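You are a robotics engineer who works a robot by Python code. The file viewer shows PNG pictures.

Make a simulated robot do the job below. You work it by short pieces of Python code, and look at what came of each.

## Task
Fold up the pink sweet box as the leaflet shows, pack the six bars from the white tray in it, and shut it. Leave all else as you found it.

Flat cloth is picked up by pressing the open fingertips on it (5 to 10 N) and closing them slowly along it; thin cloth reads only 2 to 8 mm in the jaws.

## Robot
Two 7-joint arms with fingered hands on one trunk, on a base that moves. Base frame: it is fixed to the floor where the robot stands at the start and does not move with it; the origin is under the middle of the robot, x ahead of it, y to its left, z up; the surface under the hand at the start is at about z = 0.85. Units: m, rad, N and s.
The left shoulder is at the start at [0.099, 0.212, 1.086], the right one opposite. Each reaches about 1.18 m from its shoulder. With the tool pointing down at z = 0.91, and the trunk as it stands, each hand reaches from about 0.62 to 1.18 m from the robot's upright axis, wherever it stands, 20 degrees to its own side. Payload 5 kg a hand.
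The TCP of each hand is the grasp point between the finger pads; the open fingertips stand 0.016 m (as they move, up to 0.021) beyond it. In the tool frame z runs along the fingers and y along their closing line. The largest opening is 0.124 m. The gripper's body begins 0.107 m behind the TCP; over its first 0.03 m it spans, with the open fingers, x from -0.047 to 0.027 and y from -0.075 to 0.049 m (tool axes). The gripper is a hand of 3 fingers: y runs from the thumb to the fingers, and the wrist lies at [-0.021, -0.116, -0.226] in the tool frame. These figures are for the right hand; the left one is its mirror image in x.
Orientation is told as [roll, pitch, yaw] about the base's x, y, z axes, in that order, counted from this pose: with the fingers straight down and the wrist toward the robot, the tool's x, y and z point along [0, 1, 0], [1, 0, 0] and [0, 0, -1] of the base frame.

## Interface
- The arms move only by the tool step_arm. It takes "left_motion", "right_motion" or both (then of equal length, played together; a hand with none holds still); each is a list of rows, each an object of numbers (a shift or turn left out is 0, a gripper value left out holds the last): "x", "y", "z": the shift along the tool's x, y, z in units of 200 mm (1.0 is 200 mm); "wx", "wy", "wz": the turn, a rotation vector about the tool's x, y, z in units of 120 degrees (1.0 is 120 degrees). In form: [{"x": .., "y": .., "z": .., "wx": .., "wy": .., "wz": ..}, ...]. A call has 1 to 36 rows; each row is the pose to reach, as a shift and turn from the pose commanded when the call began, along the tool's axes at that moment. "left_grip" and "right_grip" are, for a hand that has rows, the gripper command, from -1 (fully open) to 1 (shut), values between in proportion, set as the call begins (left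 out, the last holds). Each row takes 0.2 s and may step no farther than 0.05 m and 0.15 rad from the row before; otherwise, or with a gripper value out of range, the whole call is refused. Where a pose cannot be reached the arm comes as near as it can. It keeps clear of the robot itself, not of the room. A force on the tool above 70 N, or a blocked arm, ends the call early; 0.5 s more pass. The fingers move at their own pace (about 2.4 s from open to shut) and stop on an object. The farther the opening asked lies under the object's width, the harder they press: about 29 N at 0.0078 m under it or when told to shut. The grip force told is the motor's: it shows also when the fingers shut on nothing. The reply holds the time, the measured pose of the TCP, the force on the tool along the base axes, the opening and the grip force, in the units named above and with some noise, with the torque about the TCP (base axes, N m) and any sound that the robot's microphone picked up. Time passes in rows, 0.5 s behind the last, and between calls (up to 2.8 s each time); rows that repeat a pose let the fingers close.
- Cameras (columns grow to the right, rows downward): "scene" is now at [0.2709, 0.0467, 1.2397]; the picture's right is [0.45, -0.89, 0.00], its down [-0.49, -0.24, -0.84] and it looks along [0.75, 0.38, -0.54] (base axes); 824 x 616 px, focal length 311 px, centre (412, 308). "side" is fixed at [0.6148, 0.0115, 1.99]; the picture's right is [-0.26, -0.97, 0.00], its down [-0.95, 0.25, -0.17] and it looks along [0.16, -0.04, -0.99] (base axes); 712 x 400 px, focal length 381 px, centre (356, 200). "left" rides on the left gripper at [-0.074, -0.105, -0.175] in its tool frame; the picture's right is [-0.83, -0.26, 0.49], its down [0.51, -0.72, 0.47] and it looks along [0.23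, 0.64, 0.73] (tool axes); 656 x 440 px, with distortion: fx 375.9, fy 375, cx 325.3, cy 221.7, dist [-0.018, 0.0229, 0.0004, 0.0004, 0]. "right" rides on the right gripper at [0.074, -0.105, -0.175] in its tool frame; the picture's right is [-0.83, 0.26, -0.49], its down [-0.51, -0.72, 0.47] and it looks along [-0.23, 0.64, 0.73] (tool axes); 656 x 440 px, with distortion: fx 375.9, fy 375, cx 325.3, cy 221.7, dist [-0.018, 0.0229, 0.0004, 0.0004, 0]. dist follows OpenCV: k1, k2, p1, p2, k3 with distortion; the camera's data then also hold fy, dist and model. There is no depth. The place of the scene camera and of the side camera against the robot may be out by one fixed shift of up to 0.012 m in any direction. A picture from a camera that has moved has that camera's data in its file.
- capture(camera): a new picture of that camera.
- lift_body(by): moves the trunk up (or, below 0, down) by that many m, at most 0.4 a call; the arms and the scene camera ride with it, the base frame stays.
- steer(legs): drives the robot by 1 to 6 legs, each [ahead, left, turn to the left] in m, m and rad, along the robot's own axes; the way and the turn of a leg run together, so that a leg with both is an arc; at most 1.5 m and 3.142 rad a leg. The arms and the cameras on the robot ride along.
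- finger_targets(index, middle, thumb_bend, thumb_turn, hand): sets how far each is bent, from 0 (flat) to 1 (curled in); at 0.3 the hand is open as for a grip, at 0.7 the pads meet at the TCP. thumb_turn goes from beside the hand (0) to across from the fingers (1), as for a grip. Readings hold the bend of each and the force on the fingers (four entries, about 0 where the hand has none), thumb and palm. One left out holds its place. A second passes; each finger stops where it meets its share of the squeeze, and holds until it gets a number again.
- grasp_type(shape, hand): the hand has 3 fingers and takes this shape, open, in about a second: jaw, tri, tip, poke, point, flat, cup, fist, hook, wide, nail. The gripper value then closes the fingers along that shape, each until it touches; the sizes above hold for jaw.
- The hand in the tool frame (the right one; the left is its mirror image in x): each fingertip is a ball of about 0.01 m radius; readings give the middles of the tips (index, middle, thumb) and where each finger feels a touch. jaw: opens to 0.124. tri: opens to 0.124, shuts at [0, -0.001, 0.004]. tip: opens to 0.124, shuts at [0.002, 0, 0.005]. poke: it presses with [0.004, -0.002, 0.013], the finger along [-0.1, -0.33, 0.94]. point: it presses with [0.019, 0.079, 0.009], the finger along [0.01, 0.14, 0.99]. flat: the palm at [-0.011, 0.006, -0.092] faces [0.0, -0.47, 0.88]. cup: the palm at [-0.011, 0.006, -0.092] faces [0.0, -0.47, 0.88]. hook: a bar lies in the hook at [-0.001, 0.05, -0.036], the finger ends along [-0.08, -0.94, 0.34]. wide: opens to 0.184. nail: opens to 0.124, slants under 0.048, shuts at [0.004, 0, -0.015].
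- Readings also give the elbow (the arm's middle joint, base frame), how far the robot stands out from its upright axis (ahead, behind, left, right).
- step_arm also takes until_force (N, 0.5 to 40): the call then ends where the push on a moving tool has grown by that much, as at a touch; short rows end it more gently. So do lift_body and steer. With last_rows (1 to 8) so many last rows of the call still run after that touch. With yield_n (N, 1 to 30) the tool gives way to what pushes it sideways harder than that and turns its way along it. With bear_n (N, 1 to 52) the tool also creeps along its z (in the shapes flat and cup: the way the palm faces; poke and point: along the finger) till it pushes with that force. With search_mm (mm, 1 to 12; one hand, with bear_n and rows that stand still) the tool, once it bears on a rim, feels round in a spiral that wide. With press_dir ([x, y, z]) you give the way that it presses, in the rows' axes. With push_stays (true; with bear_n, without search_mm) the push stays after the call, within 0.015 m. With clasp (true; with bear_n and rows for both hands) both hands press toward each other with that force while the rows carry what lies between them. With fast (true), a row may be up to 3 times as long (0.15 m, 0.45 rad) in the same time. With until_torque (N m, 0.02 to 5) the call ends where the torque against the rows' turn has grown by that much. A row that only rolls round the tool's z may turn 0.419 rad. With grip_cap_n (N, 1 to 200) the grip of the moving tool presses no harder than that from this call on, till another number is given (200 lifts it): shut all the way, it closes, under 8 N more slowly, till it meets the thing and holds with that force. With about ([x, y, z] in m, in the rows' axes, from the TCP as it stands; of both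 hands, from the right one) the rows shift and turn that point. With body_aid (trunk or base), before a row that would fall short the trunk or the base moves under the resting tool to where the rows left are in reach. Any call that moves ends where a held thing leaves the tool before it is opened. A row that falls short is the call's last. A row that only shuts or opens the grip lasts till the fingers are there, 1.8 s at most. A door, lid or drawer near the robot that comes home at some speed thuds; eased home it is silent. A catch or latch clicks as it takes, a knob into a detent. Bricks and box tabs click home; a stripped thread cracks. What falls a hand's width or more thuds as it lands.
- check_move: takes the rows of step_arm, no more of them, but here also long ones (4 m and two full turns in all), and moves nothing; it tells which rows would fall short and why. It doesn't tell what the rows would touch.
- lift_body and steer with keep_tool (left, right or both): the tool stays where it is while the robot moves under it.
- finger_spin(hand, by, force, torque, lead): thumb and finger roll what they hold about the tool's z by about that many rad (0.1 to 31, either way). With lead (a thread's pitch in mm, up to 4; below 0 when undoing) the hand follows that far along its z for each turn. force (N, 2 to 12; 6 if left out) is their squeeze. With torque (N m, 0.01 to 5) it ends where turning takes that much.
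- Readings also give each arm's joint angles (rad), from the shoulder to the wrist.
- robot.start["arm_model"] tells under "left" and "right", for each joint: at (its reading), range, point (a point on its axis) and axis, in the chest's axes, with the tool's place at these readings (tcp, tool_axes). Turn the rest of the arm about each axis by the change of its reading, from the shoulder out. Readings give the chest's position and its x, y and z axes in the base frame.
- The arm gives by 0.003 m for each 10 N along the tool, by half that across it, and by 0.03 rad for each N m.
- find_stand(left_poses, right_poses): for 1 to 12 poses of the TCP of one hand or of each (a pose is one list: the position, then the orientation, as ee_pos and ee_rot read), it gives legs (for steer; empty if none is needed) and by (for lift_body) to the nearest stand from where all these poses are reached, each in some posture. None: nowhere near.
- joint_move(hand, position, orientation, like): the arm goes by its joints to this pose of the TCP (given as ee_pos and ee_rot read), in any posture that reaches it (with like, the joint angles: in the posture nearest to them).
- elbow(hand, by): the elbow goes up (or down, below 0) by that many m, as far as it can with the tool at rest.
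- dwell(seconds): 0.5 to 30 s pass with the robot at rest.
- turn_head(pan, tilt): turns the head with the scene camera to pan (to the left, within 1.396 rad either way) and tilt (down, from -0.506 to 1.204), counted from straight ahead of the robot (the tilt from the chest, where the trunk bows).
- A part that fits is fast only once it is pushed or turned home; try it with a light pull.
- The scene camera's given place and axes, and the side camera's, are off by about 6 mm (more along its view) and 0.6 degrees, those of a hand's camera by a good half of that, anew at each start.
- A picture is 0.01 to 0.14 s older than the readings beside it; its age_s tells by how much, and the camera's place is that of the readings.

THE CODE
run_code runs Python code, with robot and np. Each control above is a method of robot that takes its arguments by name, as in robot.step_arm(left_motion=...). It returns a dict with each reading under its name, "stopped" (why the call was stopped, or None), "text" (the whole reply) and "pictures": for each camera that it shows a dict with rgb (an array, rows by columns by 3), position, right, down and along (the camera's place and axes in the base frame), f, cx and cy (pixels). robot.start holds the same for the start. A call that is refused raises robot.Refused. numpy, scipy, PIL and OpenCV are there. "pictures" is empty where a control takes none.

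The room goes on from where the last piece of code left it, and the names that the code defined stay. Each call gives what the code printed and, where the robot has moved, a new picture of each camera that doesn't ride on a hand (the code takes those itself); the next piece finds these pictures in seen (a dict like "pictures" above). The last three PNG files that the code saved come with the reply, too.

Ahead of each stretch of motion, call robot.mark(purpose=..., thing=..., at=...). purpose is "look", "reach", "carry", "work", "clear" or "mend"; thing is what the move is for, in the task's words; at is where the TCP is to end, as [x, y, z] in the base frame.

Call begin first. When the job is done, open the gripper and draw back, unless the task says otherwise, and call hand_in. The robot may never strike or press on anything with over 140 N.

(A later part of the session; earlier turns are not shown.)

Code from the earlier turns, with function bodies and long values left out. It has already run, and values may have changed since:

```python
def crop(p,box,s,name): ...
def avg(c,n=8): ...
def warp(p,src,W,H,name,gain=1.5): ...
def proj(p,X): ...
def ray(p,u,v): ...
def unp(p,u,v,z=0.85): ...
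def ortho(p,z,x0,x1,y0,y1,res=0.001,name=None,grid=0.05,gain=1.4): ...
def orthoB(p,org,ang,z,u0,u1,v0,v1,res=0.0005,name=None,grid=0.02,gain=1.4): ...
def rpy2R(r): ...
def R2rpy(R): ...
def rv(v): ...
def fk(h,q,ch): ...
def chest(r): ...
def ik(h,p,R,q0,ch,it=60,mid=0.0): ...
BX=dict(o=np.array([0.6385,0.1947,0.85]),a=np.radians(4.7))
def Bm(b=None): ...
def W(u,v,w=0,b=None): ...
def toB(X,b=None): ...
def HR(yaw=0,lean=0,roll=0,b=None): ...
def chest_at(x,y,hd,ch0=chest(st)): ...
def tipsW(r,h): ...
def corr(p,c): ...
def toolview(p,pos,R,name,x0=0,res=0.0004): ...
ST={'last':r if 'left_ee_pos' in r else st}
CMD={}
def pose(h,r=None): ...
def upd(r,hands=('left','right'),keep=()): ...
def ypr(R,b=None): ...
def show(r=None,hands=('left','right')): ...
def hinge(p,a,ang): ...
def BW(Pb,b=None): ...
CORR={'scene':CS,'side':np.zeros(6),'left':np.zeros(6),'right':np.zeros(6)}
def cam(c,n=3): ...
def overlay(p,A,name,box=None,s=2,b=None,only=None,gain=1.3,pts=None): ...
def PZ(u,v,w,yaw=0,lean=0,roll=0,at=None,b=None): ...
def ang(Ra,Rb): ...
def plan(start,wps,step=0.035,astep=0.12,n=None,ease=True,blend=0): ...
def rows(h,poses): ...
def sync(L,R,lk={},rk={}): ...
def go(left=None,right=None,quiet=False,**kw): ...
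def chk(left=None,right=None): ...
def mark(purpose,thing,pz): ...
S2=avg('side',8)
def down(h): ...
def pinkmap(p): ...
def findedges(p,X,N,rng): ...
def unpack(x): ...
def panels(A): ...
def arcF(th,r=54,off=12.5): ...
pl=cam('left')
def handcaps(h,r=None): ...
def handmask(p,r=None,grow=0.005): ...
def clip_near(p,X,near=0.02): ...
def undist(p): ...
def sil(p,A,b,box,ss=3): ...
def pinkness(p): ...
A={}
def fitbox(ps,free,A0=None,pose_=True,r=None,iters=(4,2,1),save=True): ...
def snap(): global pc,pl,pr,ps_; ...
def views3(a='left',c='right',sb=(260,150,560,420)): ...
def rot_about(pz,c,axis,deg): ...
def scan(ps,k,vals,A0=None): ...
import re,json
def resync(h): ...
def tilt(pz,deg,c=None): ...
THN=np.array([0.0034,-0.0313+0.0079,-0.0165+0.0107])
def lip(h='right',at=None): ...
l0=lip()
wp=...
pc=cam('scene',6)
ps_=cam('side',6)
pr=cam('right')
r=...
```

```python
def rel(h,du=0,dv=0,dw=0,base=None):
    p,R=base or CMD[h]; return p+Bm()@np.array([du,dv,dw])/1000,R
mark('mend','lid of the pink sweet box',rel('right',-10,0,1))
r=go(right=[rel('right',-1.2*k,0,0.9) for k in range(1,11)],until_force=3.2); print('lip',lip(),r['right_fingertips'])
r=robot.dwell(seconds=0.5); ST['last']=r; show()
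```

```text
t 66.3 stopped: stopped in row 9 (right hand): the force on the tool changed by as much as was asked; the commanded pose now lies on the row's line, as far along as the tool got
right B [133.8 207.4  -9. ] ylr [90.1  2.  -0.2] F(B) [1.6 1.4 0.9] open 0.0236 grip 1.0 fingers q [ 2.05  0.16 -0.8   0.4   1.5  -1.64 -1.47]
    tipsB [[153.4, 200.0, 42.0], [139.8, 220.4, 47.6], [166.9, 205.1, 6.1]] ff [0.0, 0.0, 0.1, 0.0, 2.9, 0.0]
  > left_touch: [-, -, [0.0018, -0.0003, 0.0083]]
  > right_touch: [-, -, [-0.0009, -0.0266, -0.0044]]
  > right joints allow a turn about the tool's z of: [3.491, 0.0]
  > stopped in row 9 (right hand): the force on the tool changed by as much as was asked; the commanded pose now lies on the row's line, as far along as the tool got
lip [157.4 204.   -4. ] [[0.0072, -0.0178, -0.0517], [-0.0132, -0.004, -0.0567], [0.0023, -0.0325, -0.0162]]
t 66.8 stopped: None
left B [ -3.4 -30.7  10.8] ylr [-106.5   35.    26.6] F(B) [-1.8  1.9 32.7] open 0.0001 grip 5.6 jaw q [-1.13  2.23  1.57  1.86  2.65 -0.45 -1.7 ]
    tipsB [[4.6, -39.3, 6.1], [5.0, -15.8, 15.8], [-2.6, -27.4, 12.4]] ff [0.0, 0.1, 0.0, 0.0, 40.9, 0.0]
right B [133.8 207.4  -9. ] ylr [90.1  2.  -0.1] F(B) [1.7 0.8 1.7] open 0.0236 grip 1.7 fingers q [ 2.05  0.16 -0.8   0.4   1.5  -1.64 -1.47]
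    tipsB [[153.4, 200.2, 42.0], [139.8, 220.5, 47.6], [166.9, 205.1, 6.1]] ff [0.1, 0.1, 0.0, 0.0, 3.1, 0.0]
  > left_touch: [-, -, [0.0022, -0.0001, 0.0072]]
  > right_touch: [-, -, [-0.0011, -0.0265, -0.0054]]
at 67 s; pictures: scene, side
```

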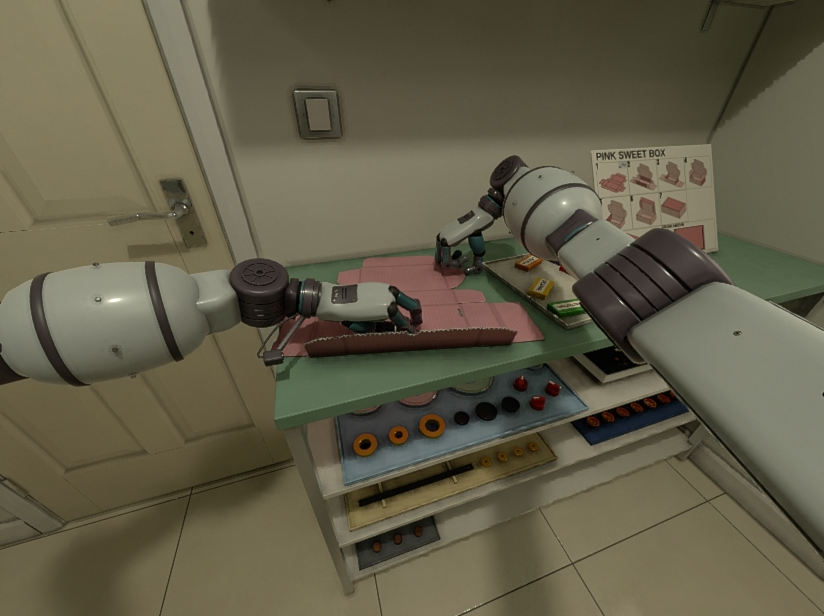

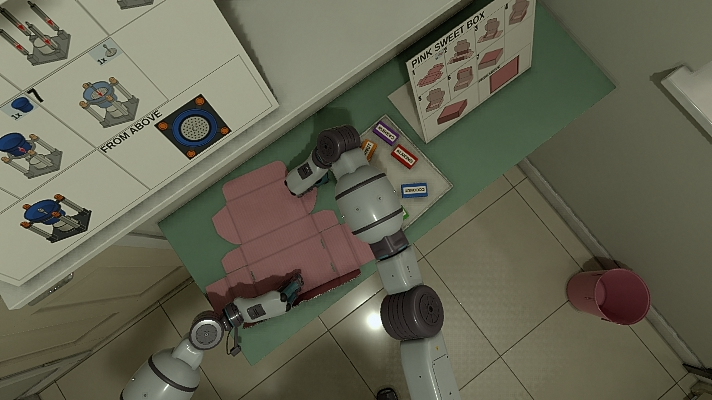

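```python
b0=CMD['right']
pth=[(-2,0.8),(-3,2.5),(-3.6,5),(-4.2,7.5),(-4.8,10),(-5.6,13),(-6.6,16),(-7.8,19),(-9.2,22)]
mark('mend','lid of the pink sweet box',rel('right',-27,0,44))
r=go(right=[rel('right',a,0,b_,b0) for a,b_ in pth]+[rel('right',-9.2,0,22,b0)]); print('lip',lip(),r['right_fingertips'])
pc=cam('scene',6); overlay(pc,A,'b.png',box=(400,220,530,320),s=9)
```

```text
t 69.1 stopped: None
right B [127.8 207.9  12.6] ylr [89.9  2.1 -0.1] F(B) [ 7.   0.  -0.6] open 0.0254 grip 2.9 fingers q [ 2.06  0.16 -0.79  0.41  1.5  -1.66 -1.44]
    tipsB [[147.5, 200.7, 63.6], [133.9, 221.1, 69.1], [161.6, 205.5, 26.0]] ff [0.0, 0.1, 0.0, 0.0, 6.5, 0.1]
  > left_touch: [-, -, [0.0021, 0.0001, 0.0084]]
  > right_touch: [-, -, [-0.0022, -0.0259, -0.004]]
  > right joints allow a turn about the tool's z of: [3.491, 0.0]
lip [151.4 204.5  17.6] [[0.0072, -0.0178, -0.0517], [-0.0132, -0.004, -0.0567], [0.0024, -0.0333, -0.0146]]
at 69 s; pictures: scene, side, b.png
```

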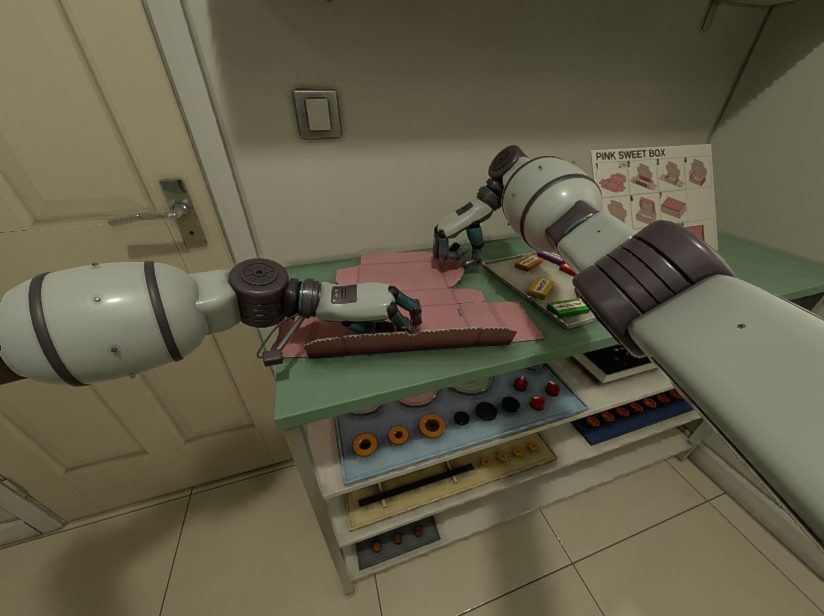

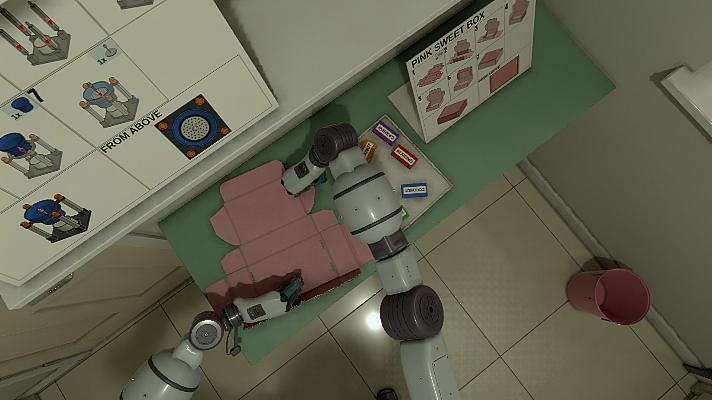

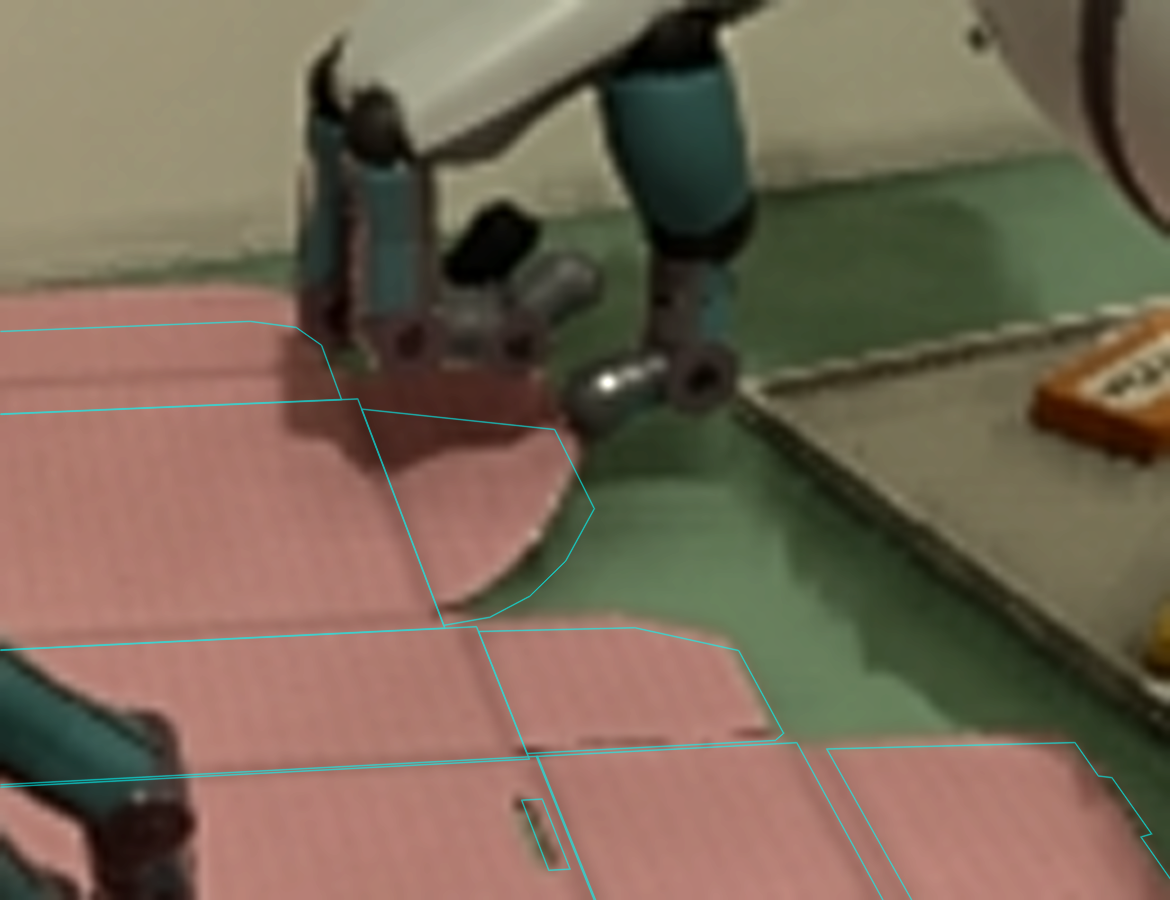

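```python
b0=CMD['right']
pth=[(-1.5,2),(-3,4.5),(-5,7.5),(-7.5,11),(-10.5,15),(-14,19),(-17,22),(-20,24.5)]
mark('work','lid of the pink sweet box',rel('right',-20,0,24.5))
r=go(right=[rel('right',a,0,b_,b0) for a,b_ in pth]+[rel('right',-20,0,24.5,b0)]*2); print('lip',lip(),r['right_fingertips'])
pc=cam('scene',6); overlay(pc,{**A,'dR':55},'b.png',box=(400,220,530,320),s=9)
```

```text
t 71.2 stopped: None
right B [104.1 208.6  37.9] ylr [90.   1.8 -0.3] F(B) [-0.9  0.5 -0.1] open 0.0234 grip 0.2 fingers q [ 2.08  0.14 -0.78  0.44  1.49 -1.66 -1.39]
    tipsB [[123.5, 201.1, 89.0], [109.9, 221.5, 94.5], [135.5, 204.9, 52.6]] ff [0.0, 0.1, 0.0, 0.0, 0.0, 0.0]
  > left_touch: [-, -, [0.0021, 0.0, 0.0081]]
  > right joints allow a turn about the tool's z of: [3.491, 0.0]
lip [127.7 205.1  42.9] [[0.0072, -0.0178, -0.0517], [-0.0132, -0.004, -0.0567], [0.0036, -0.0309, -0.0157]]
at 71 s; pictures: scene, side, b.png
```

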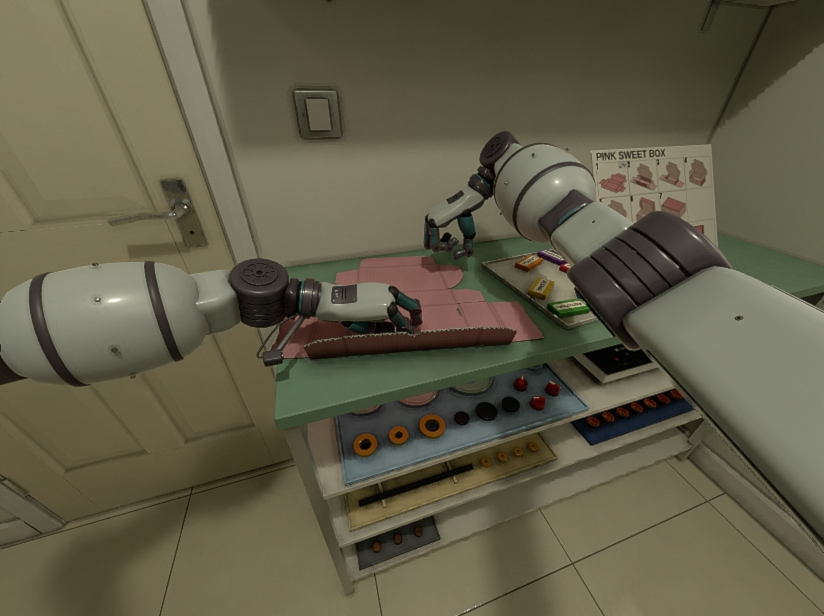

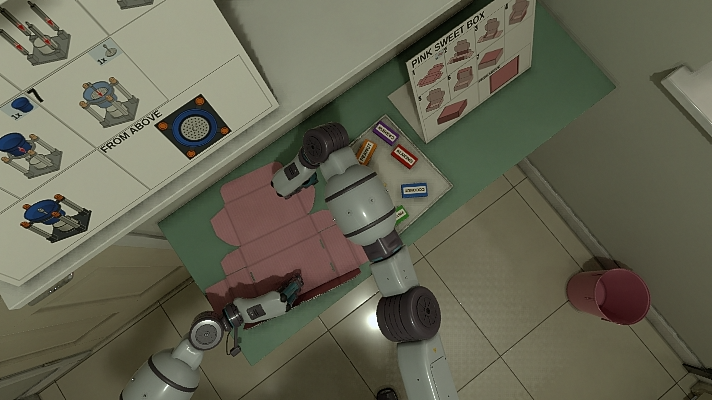

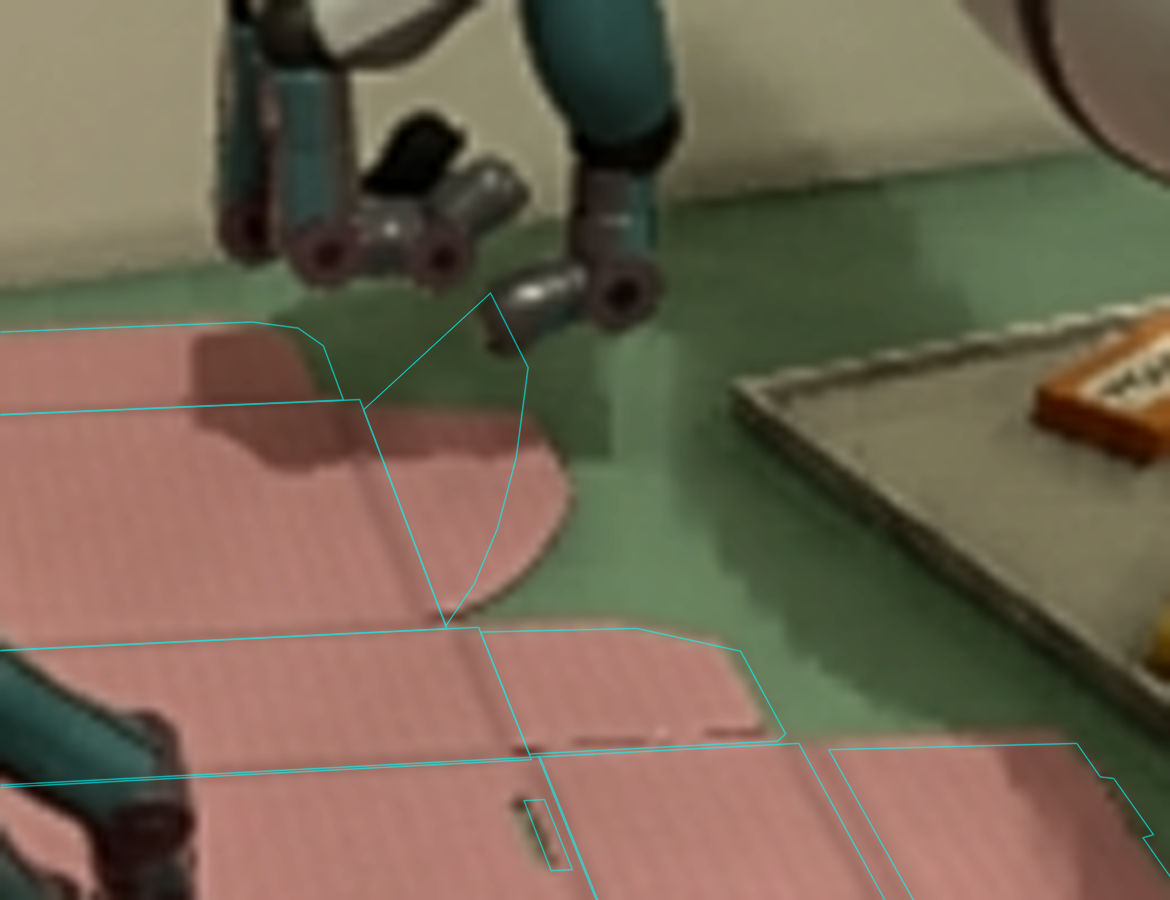

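```python
ps_=cam('side',6); A['dR']=2; fitbox([pc,ps_],['f']); print(BX,np.degrees(BX['a']))
Sc=corr(S2,CORR['side'])
im=ortho(Sc,0.85,0.38,1.1,-0.35,0.6,0.0008,'a.png')
TC=np.array([unp(Sc,u,v,0.85) for u,v in [(252.7,366),(158.2,223.5),(615.5,86)]]); print(TC)
ef=(TC[2]-TC[0])[:2]; ef/=np.linalg.norm(ef); el=(TC[1]-TC[0])[:2]; el/=np.linalg.norm(el); print(np.degrees(np.arctan2(el[1],el[0])),ef@el)
def inside(X): 
    d=np.asarray(X)[...,:2]-TC[0,:2]; return np.array([d@el,d@ef]).T*1000   # from front edge, from left edge
for nm,uv in dict(FR=(115,-69),FL=(-115,-69),Rflap=(246,-64),Lflap=(-246,-64),tuckL=(-95,324),dustR=(159,241)).items(): print(nm,inside(W(*uv)).round())
```

```text
shift [-1. -1.] turn 1.1 {'f': 72.3} info [1.03 1.24 1.26 0.73]
{'o': array([0.639, 0.197, 0.854]), 'a': np.float64(0.18863428476163882)} 10.807948388310843
[[ 0.418  0.366  0.85 ]
 [ 0.879  0.552  0.85 ]
 [ 0.941 -0.911  0.85 ]]
21.99629668586448 0.004995596005802556
FR [ 52. 339.]
FL [ 97. 114.]
Rflap [ 32. 469.]
Lflap [127. -13.]
tuckL [479. 212.]
dustR [348. 444.]
at 71 s; pictures: a.png
```

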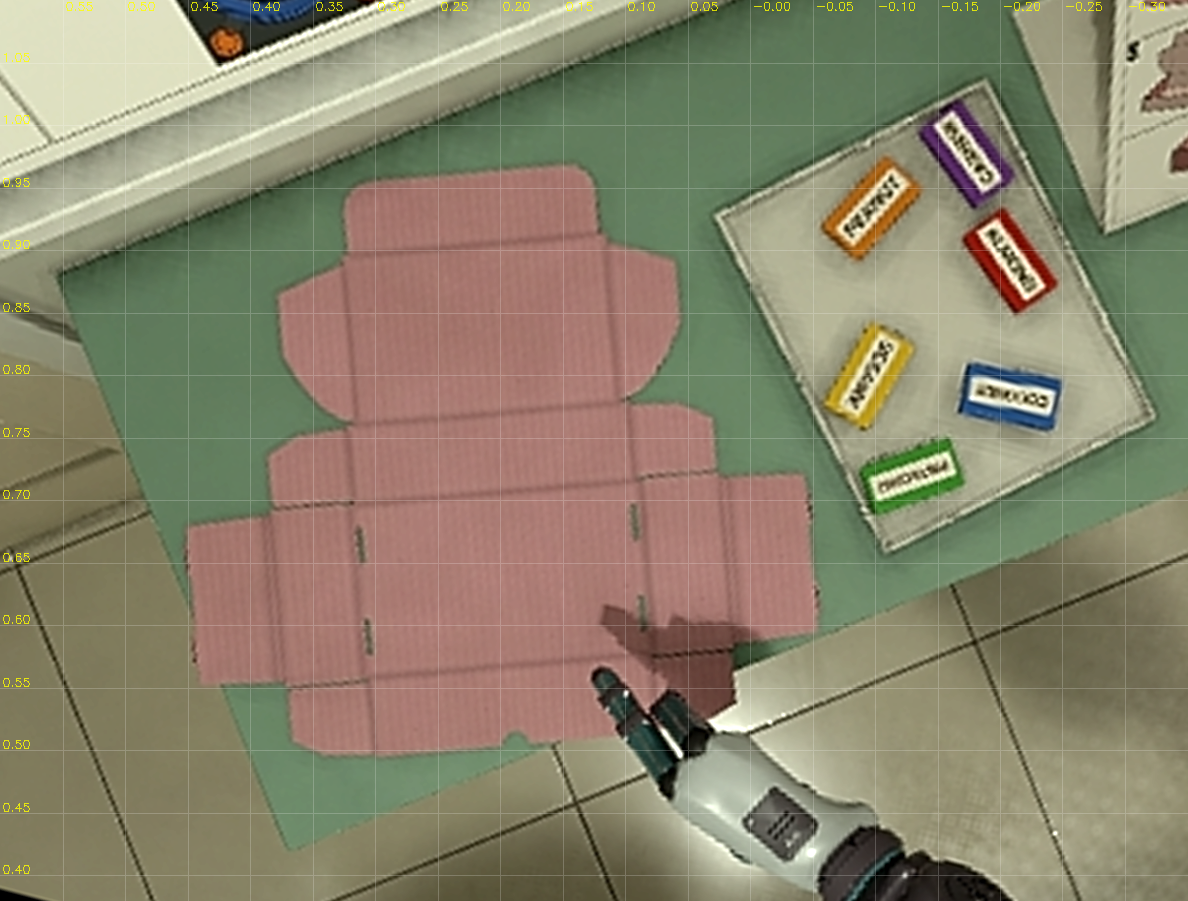

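```python
a2=np.radians(2.5); B2=dict(o=np.zeros(3),a=a2)
off=lambda u,v: (Bm(B2)@np.array([u,v,0]))[:2]/1000
# FR base corner 8 mm inside the front edge, left flap corner 36 mm beyond the left edge
o=np.linalg.solve(np.array([el,ef]),[0.008+TC[0,:2]@el-off(115,-69)@el,-0.036+TC[0,:2]@ef-off(-246,-64)@ef]); B2['o']=np.r_[o,BX['o'][2]]
print(B2,toB(B2['o']).round())
TRAY=np.array([[0.927,0.028,0.862],[1.035,-0.19,0.862],[0.767,-0.324,0.862],[0.66,-0.107,0.862]]); print(toB(TRAY,B2).round())
for nm,uv in dict(FR=(115,-69),FL=(-115,-69),Rflap=(246,-64),Lflap=(-246,-64),tuckL=(-95,324),dustR=(159,241)).items(): print(nm,inside(W(*uv,b=B2)).round())
mark('reach','back wall of the pink sweet box',PZ(330,130,30,90,16,b=B2))
r=robot.grasp_type(shape='flat',hand='right'); ST['last']=r; show(hands=['right']); print(r['right_fingertips'],r['right_bend'])
pc=cam('scene',6); toolview(pc,*pose('right'),'a.png')
```

```text
{'o': array([0.602, 0.206, 0.854]), 'a': np.float64(0.04363323129985824)} [-17. -35.   0.]
[[192. 317.   8.]
 [415. 415.   8.]
 [537. 142.   8.]
 [316.  44.   8.]]
FR [  8. 302.]
FL [85. 86.]
Rflap [-31. 427.]
Lflap [133. -36.]
tuckL [449. 237.]
dustR [286. 448.]
t 72.1 stopped: None
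right B [109.2 207.6  38. ] ylr [88.9  2.   0. ] F(B) [0.9 0.2 0.4] open 0.119 grip 0.0 flat q [ 2.08  0.14 -0.78  0.44  1.49 -1.66 -1.39]
    tipsB [[-2.2, 194.2, 65.1], [-13.0, 224.8, 58.2], [46.1, 148.9, 97.1]] ff [0.0, 0.0, 0.0, 0.1, 0.0, 0.0]
  > left_touch: [-, -, [0.0016, -0.0006, 0.0083]]
[[0.0154, 0.112, -0.0232], [-0.015, 0.1231, -0.0159], [0.0598, 0.064, -0.0569]] [0.06, 0.05, 0.33, 0.16]
at 72 s; pictures: scene, side, a.png
```

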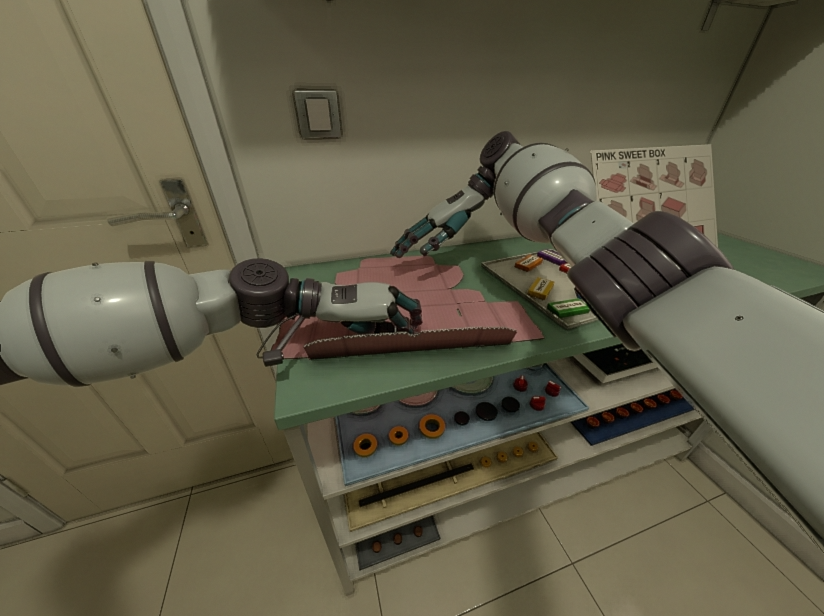

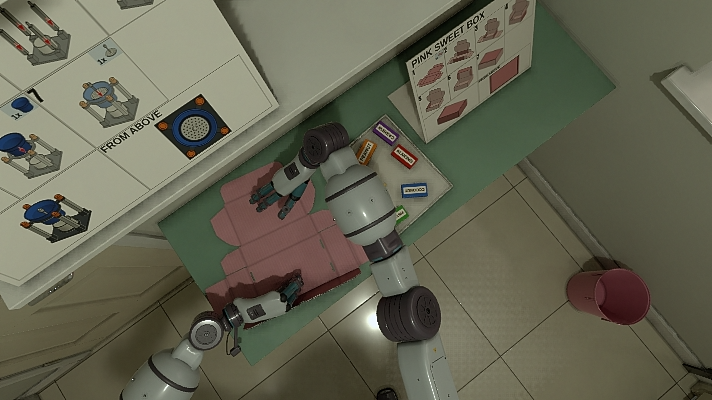

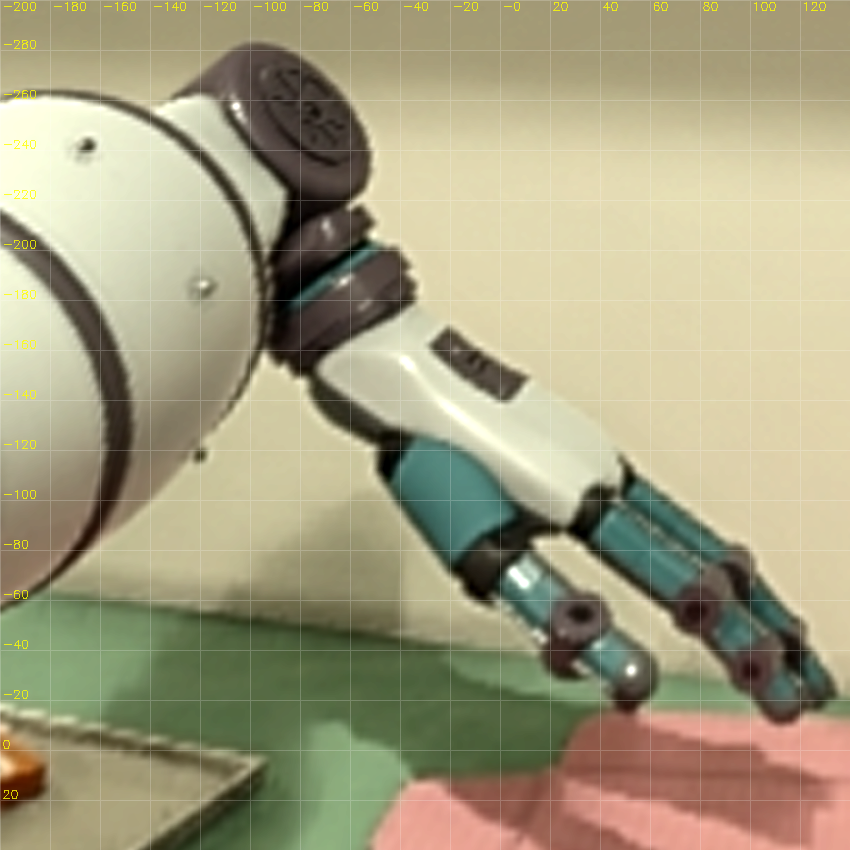

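```python
r=robot.finger_targets(index=0,middle=0,thumb_bend=0.9,thumb_turn=0.0,hand='right'); ST['last']=r; show(hands=['right']); print(r['right_fingertips'],r['right_bend'])
pc=cam('scene',6); toolview(pc,*pose('right'),'a.png',x0=0.02)
rr=robot.check_move(right_motion=[{}]); T=np.array(json.loads(re.search(r'\[\[.*\]\]',rr['text']).group(0))); p,R=pose('right'); print((T-p)@R)
ps_=cam('side',4); overlay(ps_,A,'c.png',box=(220,120,400,260),s=6)
```

```text
t 73.5 stopped: None
right B [109.4 207.5  37.9] ylr [89.   2.  -0.1] F(B) [-0.1  0.1  0.4] open 0.0818 grip 0.0 fingers q [ 2.08  0.14 -0.78  0.44  1.49 -1.66 -1.39]
    tipsB [[-8.9, 194.5, 72.0], [-19.8, 223.8, 66.6], [63.2, 136.3, 103.8]] ff [0.0, 0.0, 0.1, 0.0, 0.1, 0.0]
  > left_touch: [-, -, [0.0024, -0.0001, 0.0078]]
[[0.015, 0.1191, -0.03], [-0.0141, 0.1304, -0.0241], [0.0719, 0.0472, -0.0644]] [0.0, 0.0, 0.9, 0.01]
[[ 0.017  0.119 -0.03 ]
 [-0.015  0.131 -0.025]
 [ 0.073  0.048 -0.066]]
at 73 s; pictures: scene, side, a.png, c.png
```

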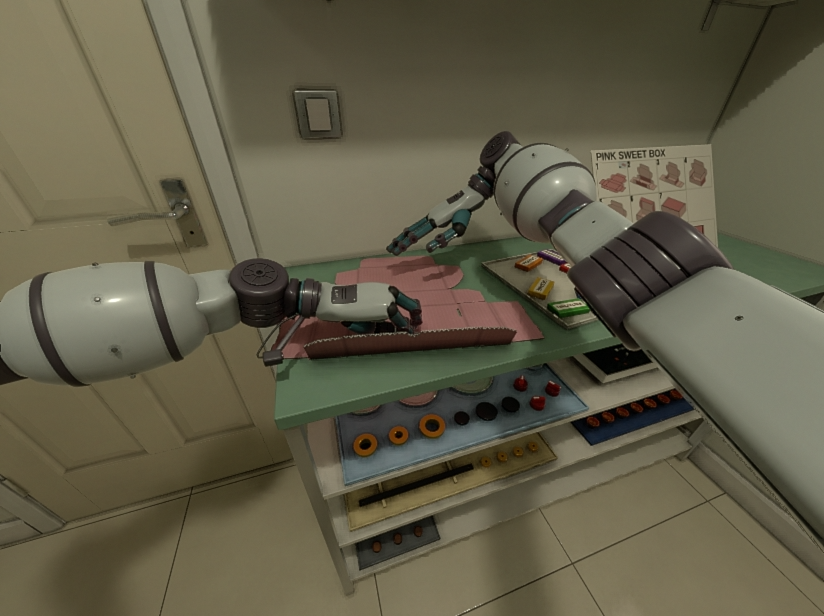

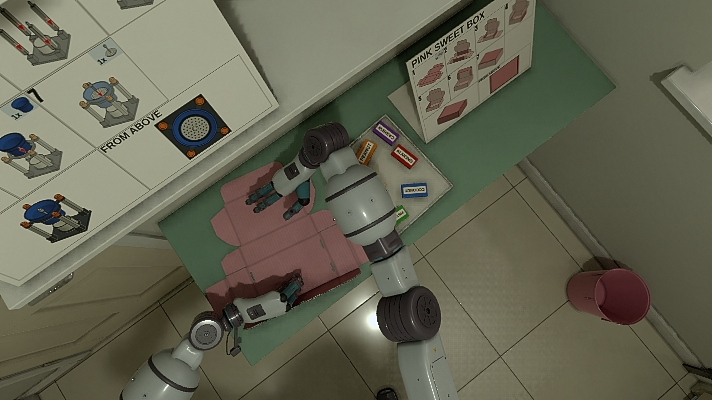

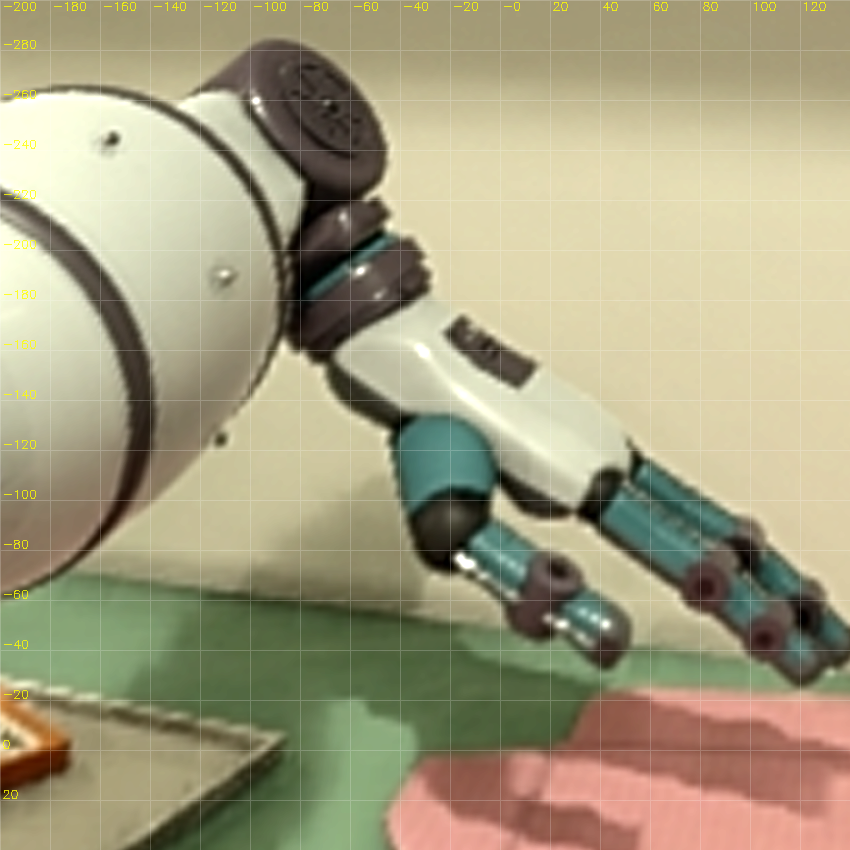

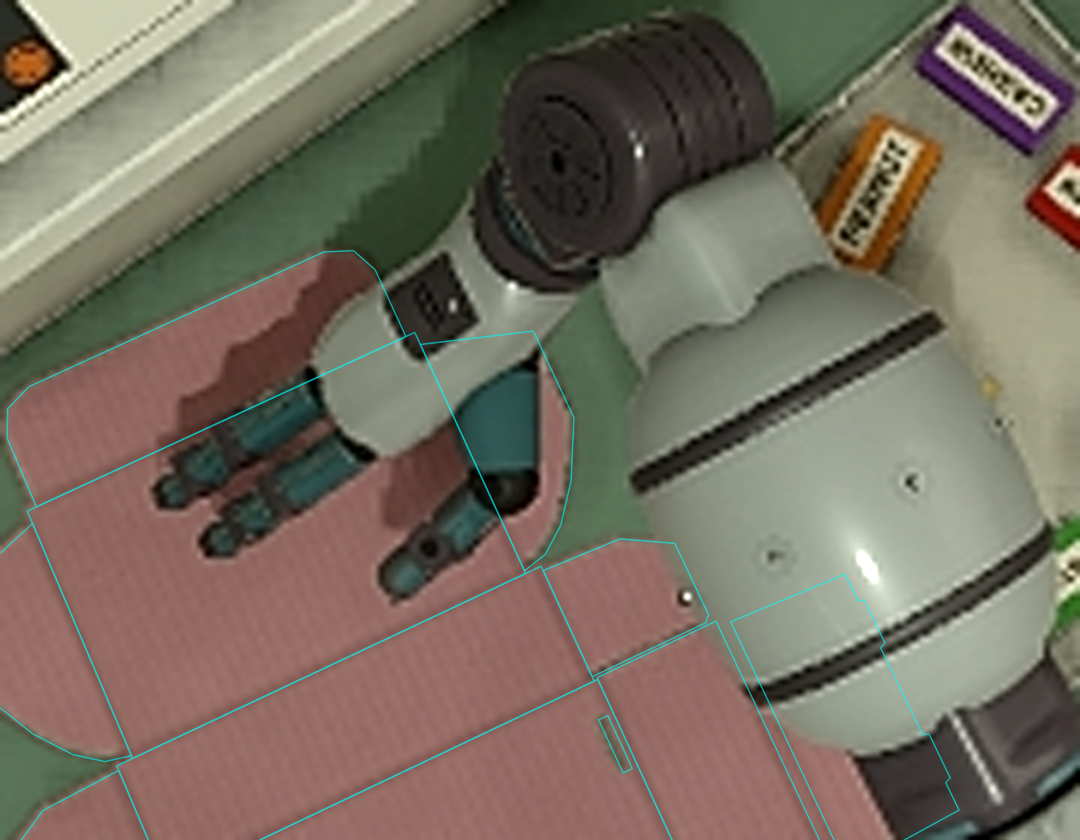

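```python
IT=np.array([0.015,0.119,-0.030])
resync('left'); resync('right')
wl=[tilt(PZ(-3,-30,45,-90,34),18),PZ(-5,-55,100,-50,15),PZ(0,-84,92,0,-5),PZ(0,-82,40,0,-10)]
wr=[PZ(130,215,85,90,10,at=IT,b=B2),PZ(215,190,75,92,18,at=IT,b=B2)]
pL,pR=sync(wl,wr,lk=dict(blend=1,step=0.025),rk=dict(blend=2)); chk(left=pL,right=pR)
ch=chest(ST['last']); q=np.array(ST['last']['left_joint angles'])
FTO=np.array([0.004,0.071,0.004])
for nm,pz in [('pinch',wl[-1]),('lift',PZ(0,-60,155,0,-10,b=B2)),('down',PZ(0,-84,40,0,-10,b=B2)),('hold',PZ(0,-25,11,10,25,at=FTO,b=B2)),('hold0',PZ(0,-25,11,0,22,at=FTO,b=B2))]:
    q,e,pts=ik('left',*pz,q,ch,it=150,mid=0.1); print(nm,round(e,4),q.round(2),toB(pts[3],B2).round(),toB(pts[5],B2).round())
q=np.array(ST['last']['right_joint angles'])
for nm,pz in [('wait',wr[-1]),('in',PZ(108,140,11,95,18,at=IT,b=B2)),('90',PZ(105,82,52,97,18,at=IT,b=B2)),('145',PZ(105,33,42,95,18,at=IT,b=B2))]:
    q,e,pts=ik('right',*pz,q,ch,it=150); print(nm,round(e,4),q.round(2),toB(pts[3],B2).round(),toB(pts[5],B2).round())
```

```text
left commanded minus measured (B, mm) [  3.5   1.3 -17.4]
right commanded minus measured (B, mm) [-0.5 -0.7  0.9]
22 rows: left hand would fall short: row 10, 11, 12, 13, 14, 15, 16, 17, 18, 19, 20, 21, 22 (row 10: joint 2, 5 at its end (1 is at the shoulder); short by 0.009 m and 0.14 rad; another posture of the arm reaches the last pose; with body_aid the robot looks for a place from which the rows are in reach)
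left fingertips at the last pose, as now bent (base frame): [[0.565, 0.173, 0.887], [0.562, 0.198, 0.887], [0.558, 0.185, 0.894]]
right fingertips at the last pose, as now bent (base frame): [[0.801, -0.001, 0.928], [0.83, 0.015, 0.926], [0.751, -0.083, 0.939]]
pinch 0.3328 [0.12 2.54 0.17 2.15 2.48 0.01 1.14] [-449. -421.  562.] [-284. -147.  256.]
lift 0.0 [-0.37  2.53  1.28  2.03  1.54 -1.31  1.38] [-433. -292.  446.] [ -21. -135.  397.]
down 0.0 [-0.52  2.52  1.22  2.15  1.32 -1.26  1.54] [-438. -266.  389.] [ -21. -159.  282.]
hold 0.0579 [-0.91  2.54  1.28  2.39  0.41 -1.85  1.98] [-433. -231.  239.] [  -3. -276.  141.]
hold0 0.002 [-0.74  2.54  1.14  2.42  0.45 -1.57  1.95] [-434. -237.  301.] [ -18. -284.  154.]
wait 0.0 [ 1.86  0.51 -0.57  0.68  1.71 -1.76 -1.44] [ 453. -199.  119.] [497. 236. 188.]
in 0.0 [ 1.65  0.5  -0.57  1.02  1.72 -1.63 -1.29] [ 448. -229.   35.] [388. 201. 124.]
90 0.0 [ 1.59  0.57 -0.53  1.26  1.77 -1.65 -1.16] [ 481. -255.   23.] [382. 153. 165.]
145 0.0001 [ 1.47  0.66 -0.49  1.48  1.79 -1.58 -1.06] [ 516. -298.   -4.] [384.  94. 155.]
at 73 s; pictures: scene, side
```

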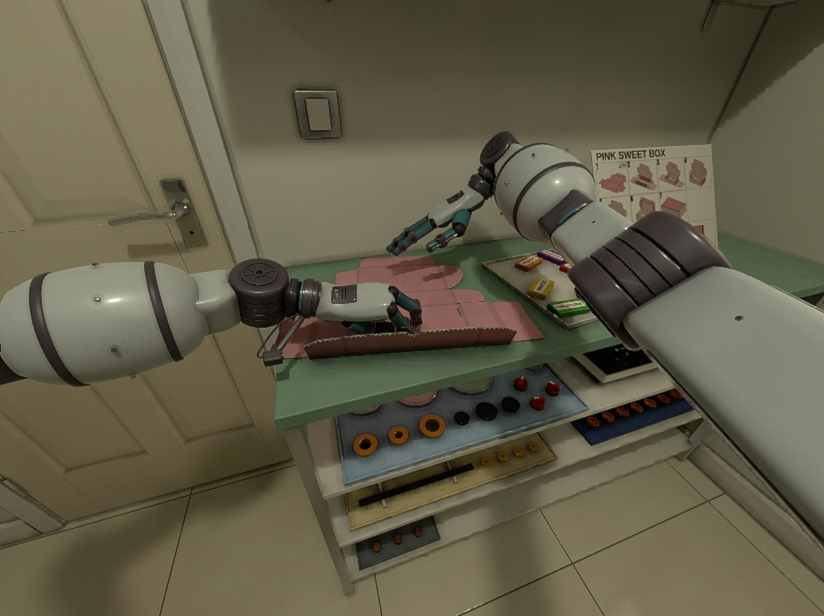

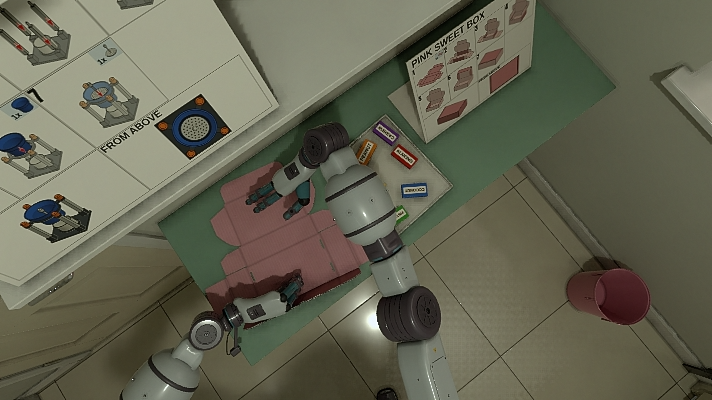

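```python
wl=[tilt(PZ(-3,-30,50,-90,34),18),PZ(-20,-40,140,-75,22)]
pL,pR=sync(wl,wr,lk=dict(blend=1,step=0.025),rk=dict(blend=2)); chk(left=pL,right=pR)
tgt=PZ(0,-84,135,0,-5)
ql,e,pts=ik('left',*tgt,[1.6,0.7,-0.8,2.1,0.7,-1.5,0.8],ch,it=150); print(e,ql.round(2),toB(pts[3]).round())
for nm,pz in [('pinch',PZ(0,-82,40,0,-10)),('lift',PZ(0,-60,155,0,-10,b=B2)),('down',PZ(0,-84,40,0,-10,b=B2)),('hold',PZ(0,-25,11,10,25,at=FTO,b=B2)),('hold0',PZ(0,-25,11,0,22,at=FTO,b=B2)),('hold1',PZ(0,-25,11,5,22,at=FTO,b=B2))]:
    q,e,pts=ik('left',*pz,ql,ch,it=150); print(nm,round(e,4),q.round(2),toB(pts[3],B2).round(),toB(pts[5],B2).round())
q0,e,_=ik('left',*wl[-1],ST['last']['left_joint angles'],ch); print(q0,e)
for t in np.linspace(0,1,7):
    x,R,pts,_=fk('left',q0+(ql-q0)*t,ch); print(round(t,1),toB(x).round(),toB(pts[5]).round(),toB(pts[3]).round())
```

```text
9 rows: every row is in reach
left fingertips at the last pose, as now bent (base frame): [[0.593, 0.197, 0.991], [0.616, 0.207, 0.991], [0.601, 0.21, 0.994]]
right fingertips at the last pose, as now bent (base frame): [[0.801, -0.001, 0.928], [0.83, 0.015, 0.926], [0.751, -0.083, 0.939]]
9.438624279612793e-05 [ 2.05  0.48 -1.08  2.04  1.03 -1.98  1.4 ] [-423. -182.  182.]
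pinch 0.0001 [ 1.92  0.5  -1.14  2.03  0.97 -1.89  1.39] [-391. -220.  129.] [  13. -121.  282.]
lift 0.0 [ 2.05  0.53 -1.02  2.03  1.16 -1.95  1.24] [-404. -216.  189.] [ -21. -135.  397.]
down 0.0 [ 1.9   0.59 -1.12  2.15  1.02 -1.85  1.3 ] [-427. -242.  124.] [ -21. -159.  282.]
hold 0.0001 [ 1.88  0.55 -1.52  2.38  0.21 -1.95  1.65] [-409. -238.  101.] [  29. -290.  140.]
hold0 0.0 [ 1.83  0.67 -1.42  2.43  0.27 -1.74  1.49] [-456. -273.   93.] [ -17. -284.  154.]
hold1 0.0 [ 1.86  0.61 -1.46  2.4   0.27 -1.85  1.56] [-433. -254.   98.] [   5. -285.  154.]
[-0.322  2.342  0.934  1.948  2.589 -0.332 -0.774] 4.259445273849012e-05
0.0 [-20. -40. 140.] [-211.  -69.  306.] [-568. -304.  421.]
0.2 [-260.  -32.  167.] [-415.  -96.  358.] [-681. -446.  413.]
0.3 [-399.  -80.  127.] [-543. -145.  326.] [-744. -540.  307.]
0.5 [-398. -105.   53.] [-548. -146.  253.] [-743. -534.  164.]
0.7 [-287.  -92.   16.] [-429. -103.  227.] [-679. -431.   66.]
0.8 [-135.  -77.   49.] [-230.  -93.  285.] [-565. -288.   70.]
1.0 [  0. -84. 135.] [ -21. -180.  370.] [-423. -182.  182.]
at 73 s; pictures: scene, side
```

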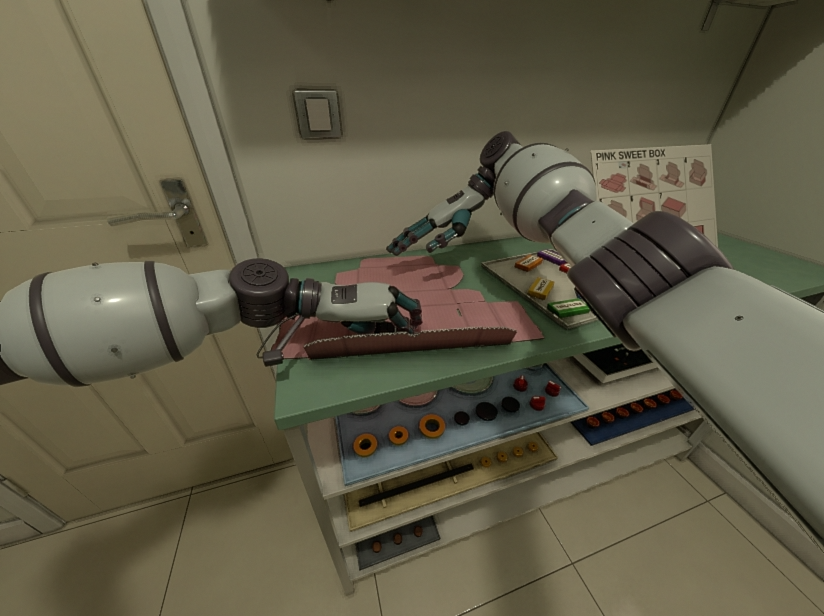

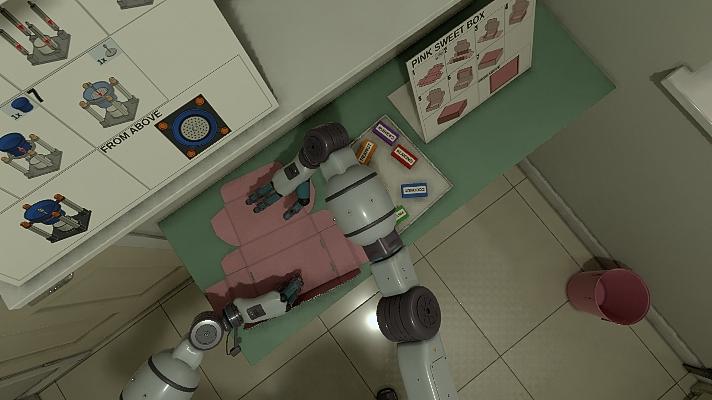

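```python
for u in (0,-35):
    wl=[tilt(PZ(-3,-30,45,-90,32),14),PZ(-15,-35,85,-75,5),PZ(u-10,-60,95,-35,-5),PZ(u,-84,88,0,-8),PZ(u,-82,40,0,-10)]
    pL=plan(CMD['left'],wl,blend=1,step=0.03); chk(left=pL)
    chk(left=wl+[PZ(u,-60,155,0,-10,b=B2),PZ(u,-84,40,0,-10,b=B2),PZ(u,-50,40,0,10,b=B2),PZ(u,-25,11,0,20,at=FTO,b=B2)])
```

```text
22 rows: left hand would fall short: row 20, 21, 22 (row 20: joint 2 at its end (1 is at the shoulder); short by 0.013 m and 0.052 rad; another posture of the arm reaches the last pose; with body_aid the robot looks for a place from which the rows are in reach)
left fingertips at the last pose, as now bent (base frame): [[0.565, 0.173, 0.887], [0.562, 0.198, 0.887], [0.558, 0.185, 0.894]]
9 rows: left hand would fall short: row 5 (row 5: joint 2 at its end (1 is at the shoulder); short by 0.035 m and 0.035 rad; another posture of the arm reaches the last pose; with body_aid the robot looks for a place from which the rows are in reach)
left fingertips at the last pose, as now bent (base frame): [[0.517, 0.19, 0.842], [0.517, 0.215, 0.842], [0.509, 0.203, 0.845]]
22 rows: every row is in reach
left fingertips at the last pose, as now bent (base frame): [[0.559, 0.208, 0.888], [0.555, 0.232, 0.888], [0.552, 0.22, 0.895]]
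9 rows: every row is in reach
left fingertips at the last pose, as now bent (base frame): [[0.515, 0.225, 0.842], [0.515, 0.25, 0.842], [0.507, 0.238, 0.846]]
at 73 s; pictures: scene, side
```

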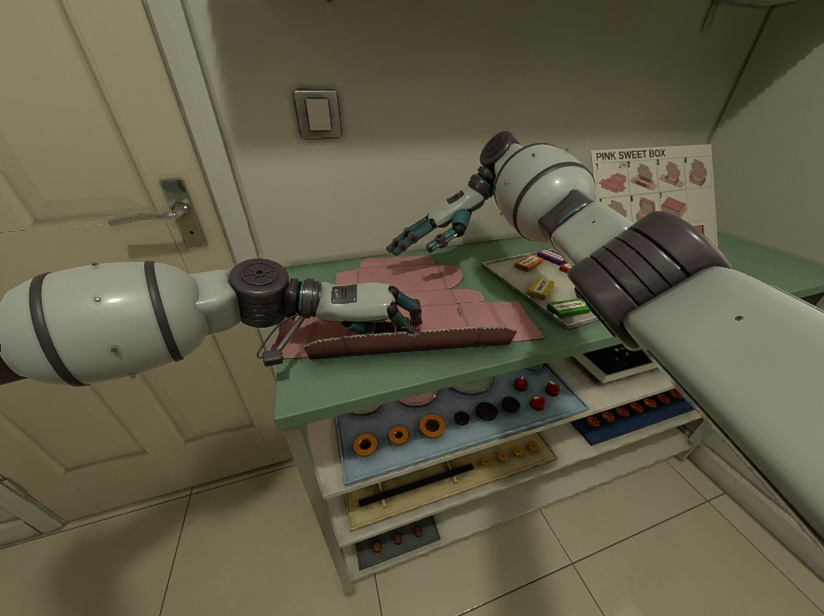

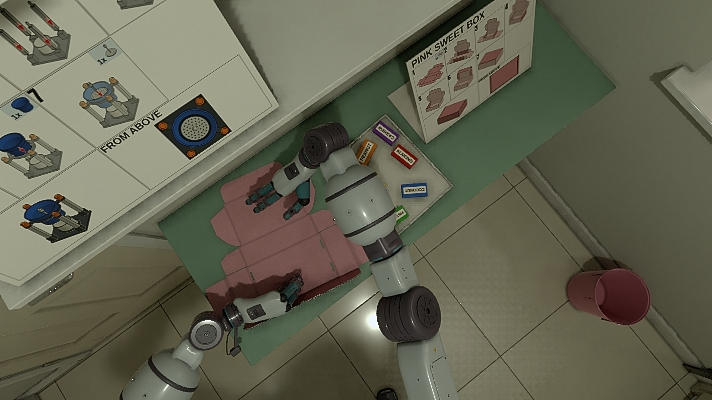

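```python
u=-35
wl=[tilt(PZ(-3,-30,45,-90,32),14),PZ(-15,-35,85,-75,5),PZ(u-8,-60,95,-35,-5),PZ(u,-84,88,0,-8),PZ(u,-82,40,0,-10)]
pL=plan(CMD['left'],wl,blend=1,step=0.03); pR=plan(CMD['right'],wr,blend=2,n=14)
mark('mend','front wall of the pink sweet box',wl[-1])
r=go(left=pL,right=pR,left_grip=0.3)
V=snap(); fitbox([pc,ps_,pl],['f']); views3()
```

```text
t 79.3 stopped: None
left B [-34.3 -82.9  39.9] ylr [ -0.2 -10.4   0.5] F(B) [ 0.4 -0.6  0.2] open 0.0442 grip 0.1 jaw q [-0.51  2.55  1.19  2.07  1.35 -1.29  1.61]
    tipsB [[-25.5, -53.2, 29.8], [-51.0, -51.6, 30.8], [-35.0, -116.0, 41.7]] ff [0.0, 0.0, 0.1, 0.0, 0.0, 0.0]
right B [329.5 126.7   8.2] ylr [83.8 18.2 -0.2] F(B) [-0.8  0.2 -0.2] open 0.0814 grip 0.1 fingers q [ 1.86  0.52 -0.59  0.7   1.74 -1.76 -1.43]
    tipsB [[224.7, 122.8, 73.9], [215.4, 153.1, 71.9], [299.8, 61.0, 78.7]] ff [0.0, 0.1, 0.0, 0.0, 0.0, 0.1]
  > left joints allow a turn about the tool's z of: [2.269, -0.175]
  > right joints allow a turn about the tool's z of: [4.014, -0.349]
shift [-3.7 -0.1] turn -0.32 {'f': 72.1} info [1.41 1.59 1.71 0.85]
at 79 s; pictures: scene, side, a.png, c.png, b.png
```

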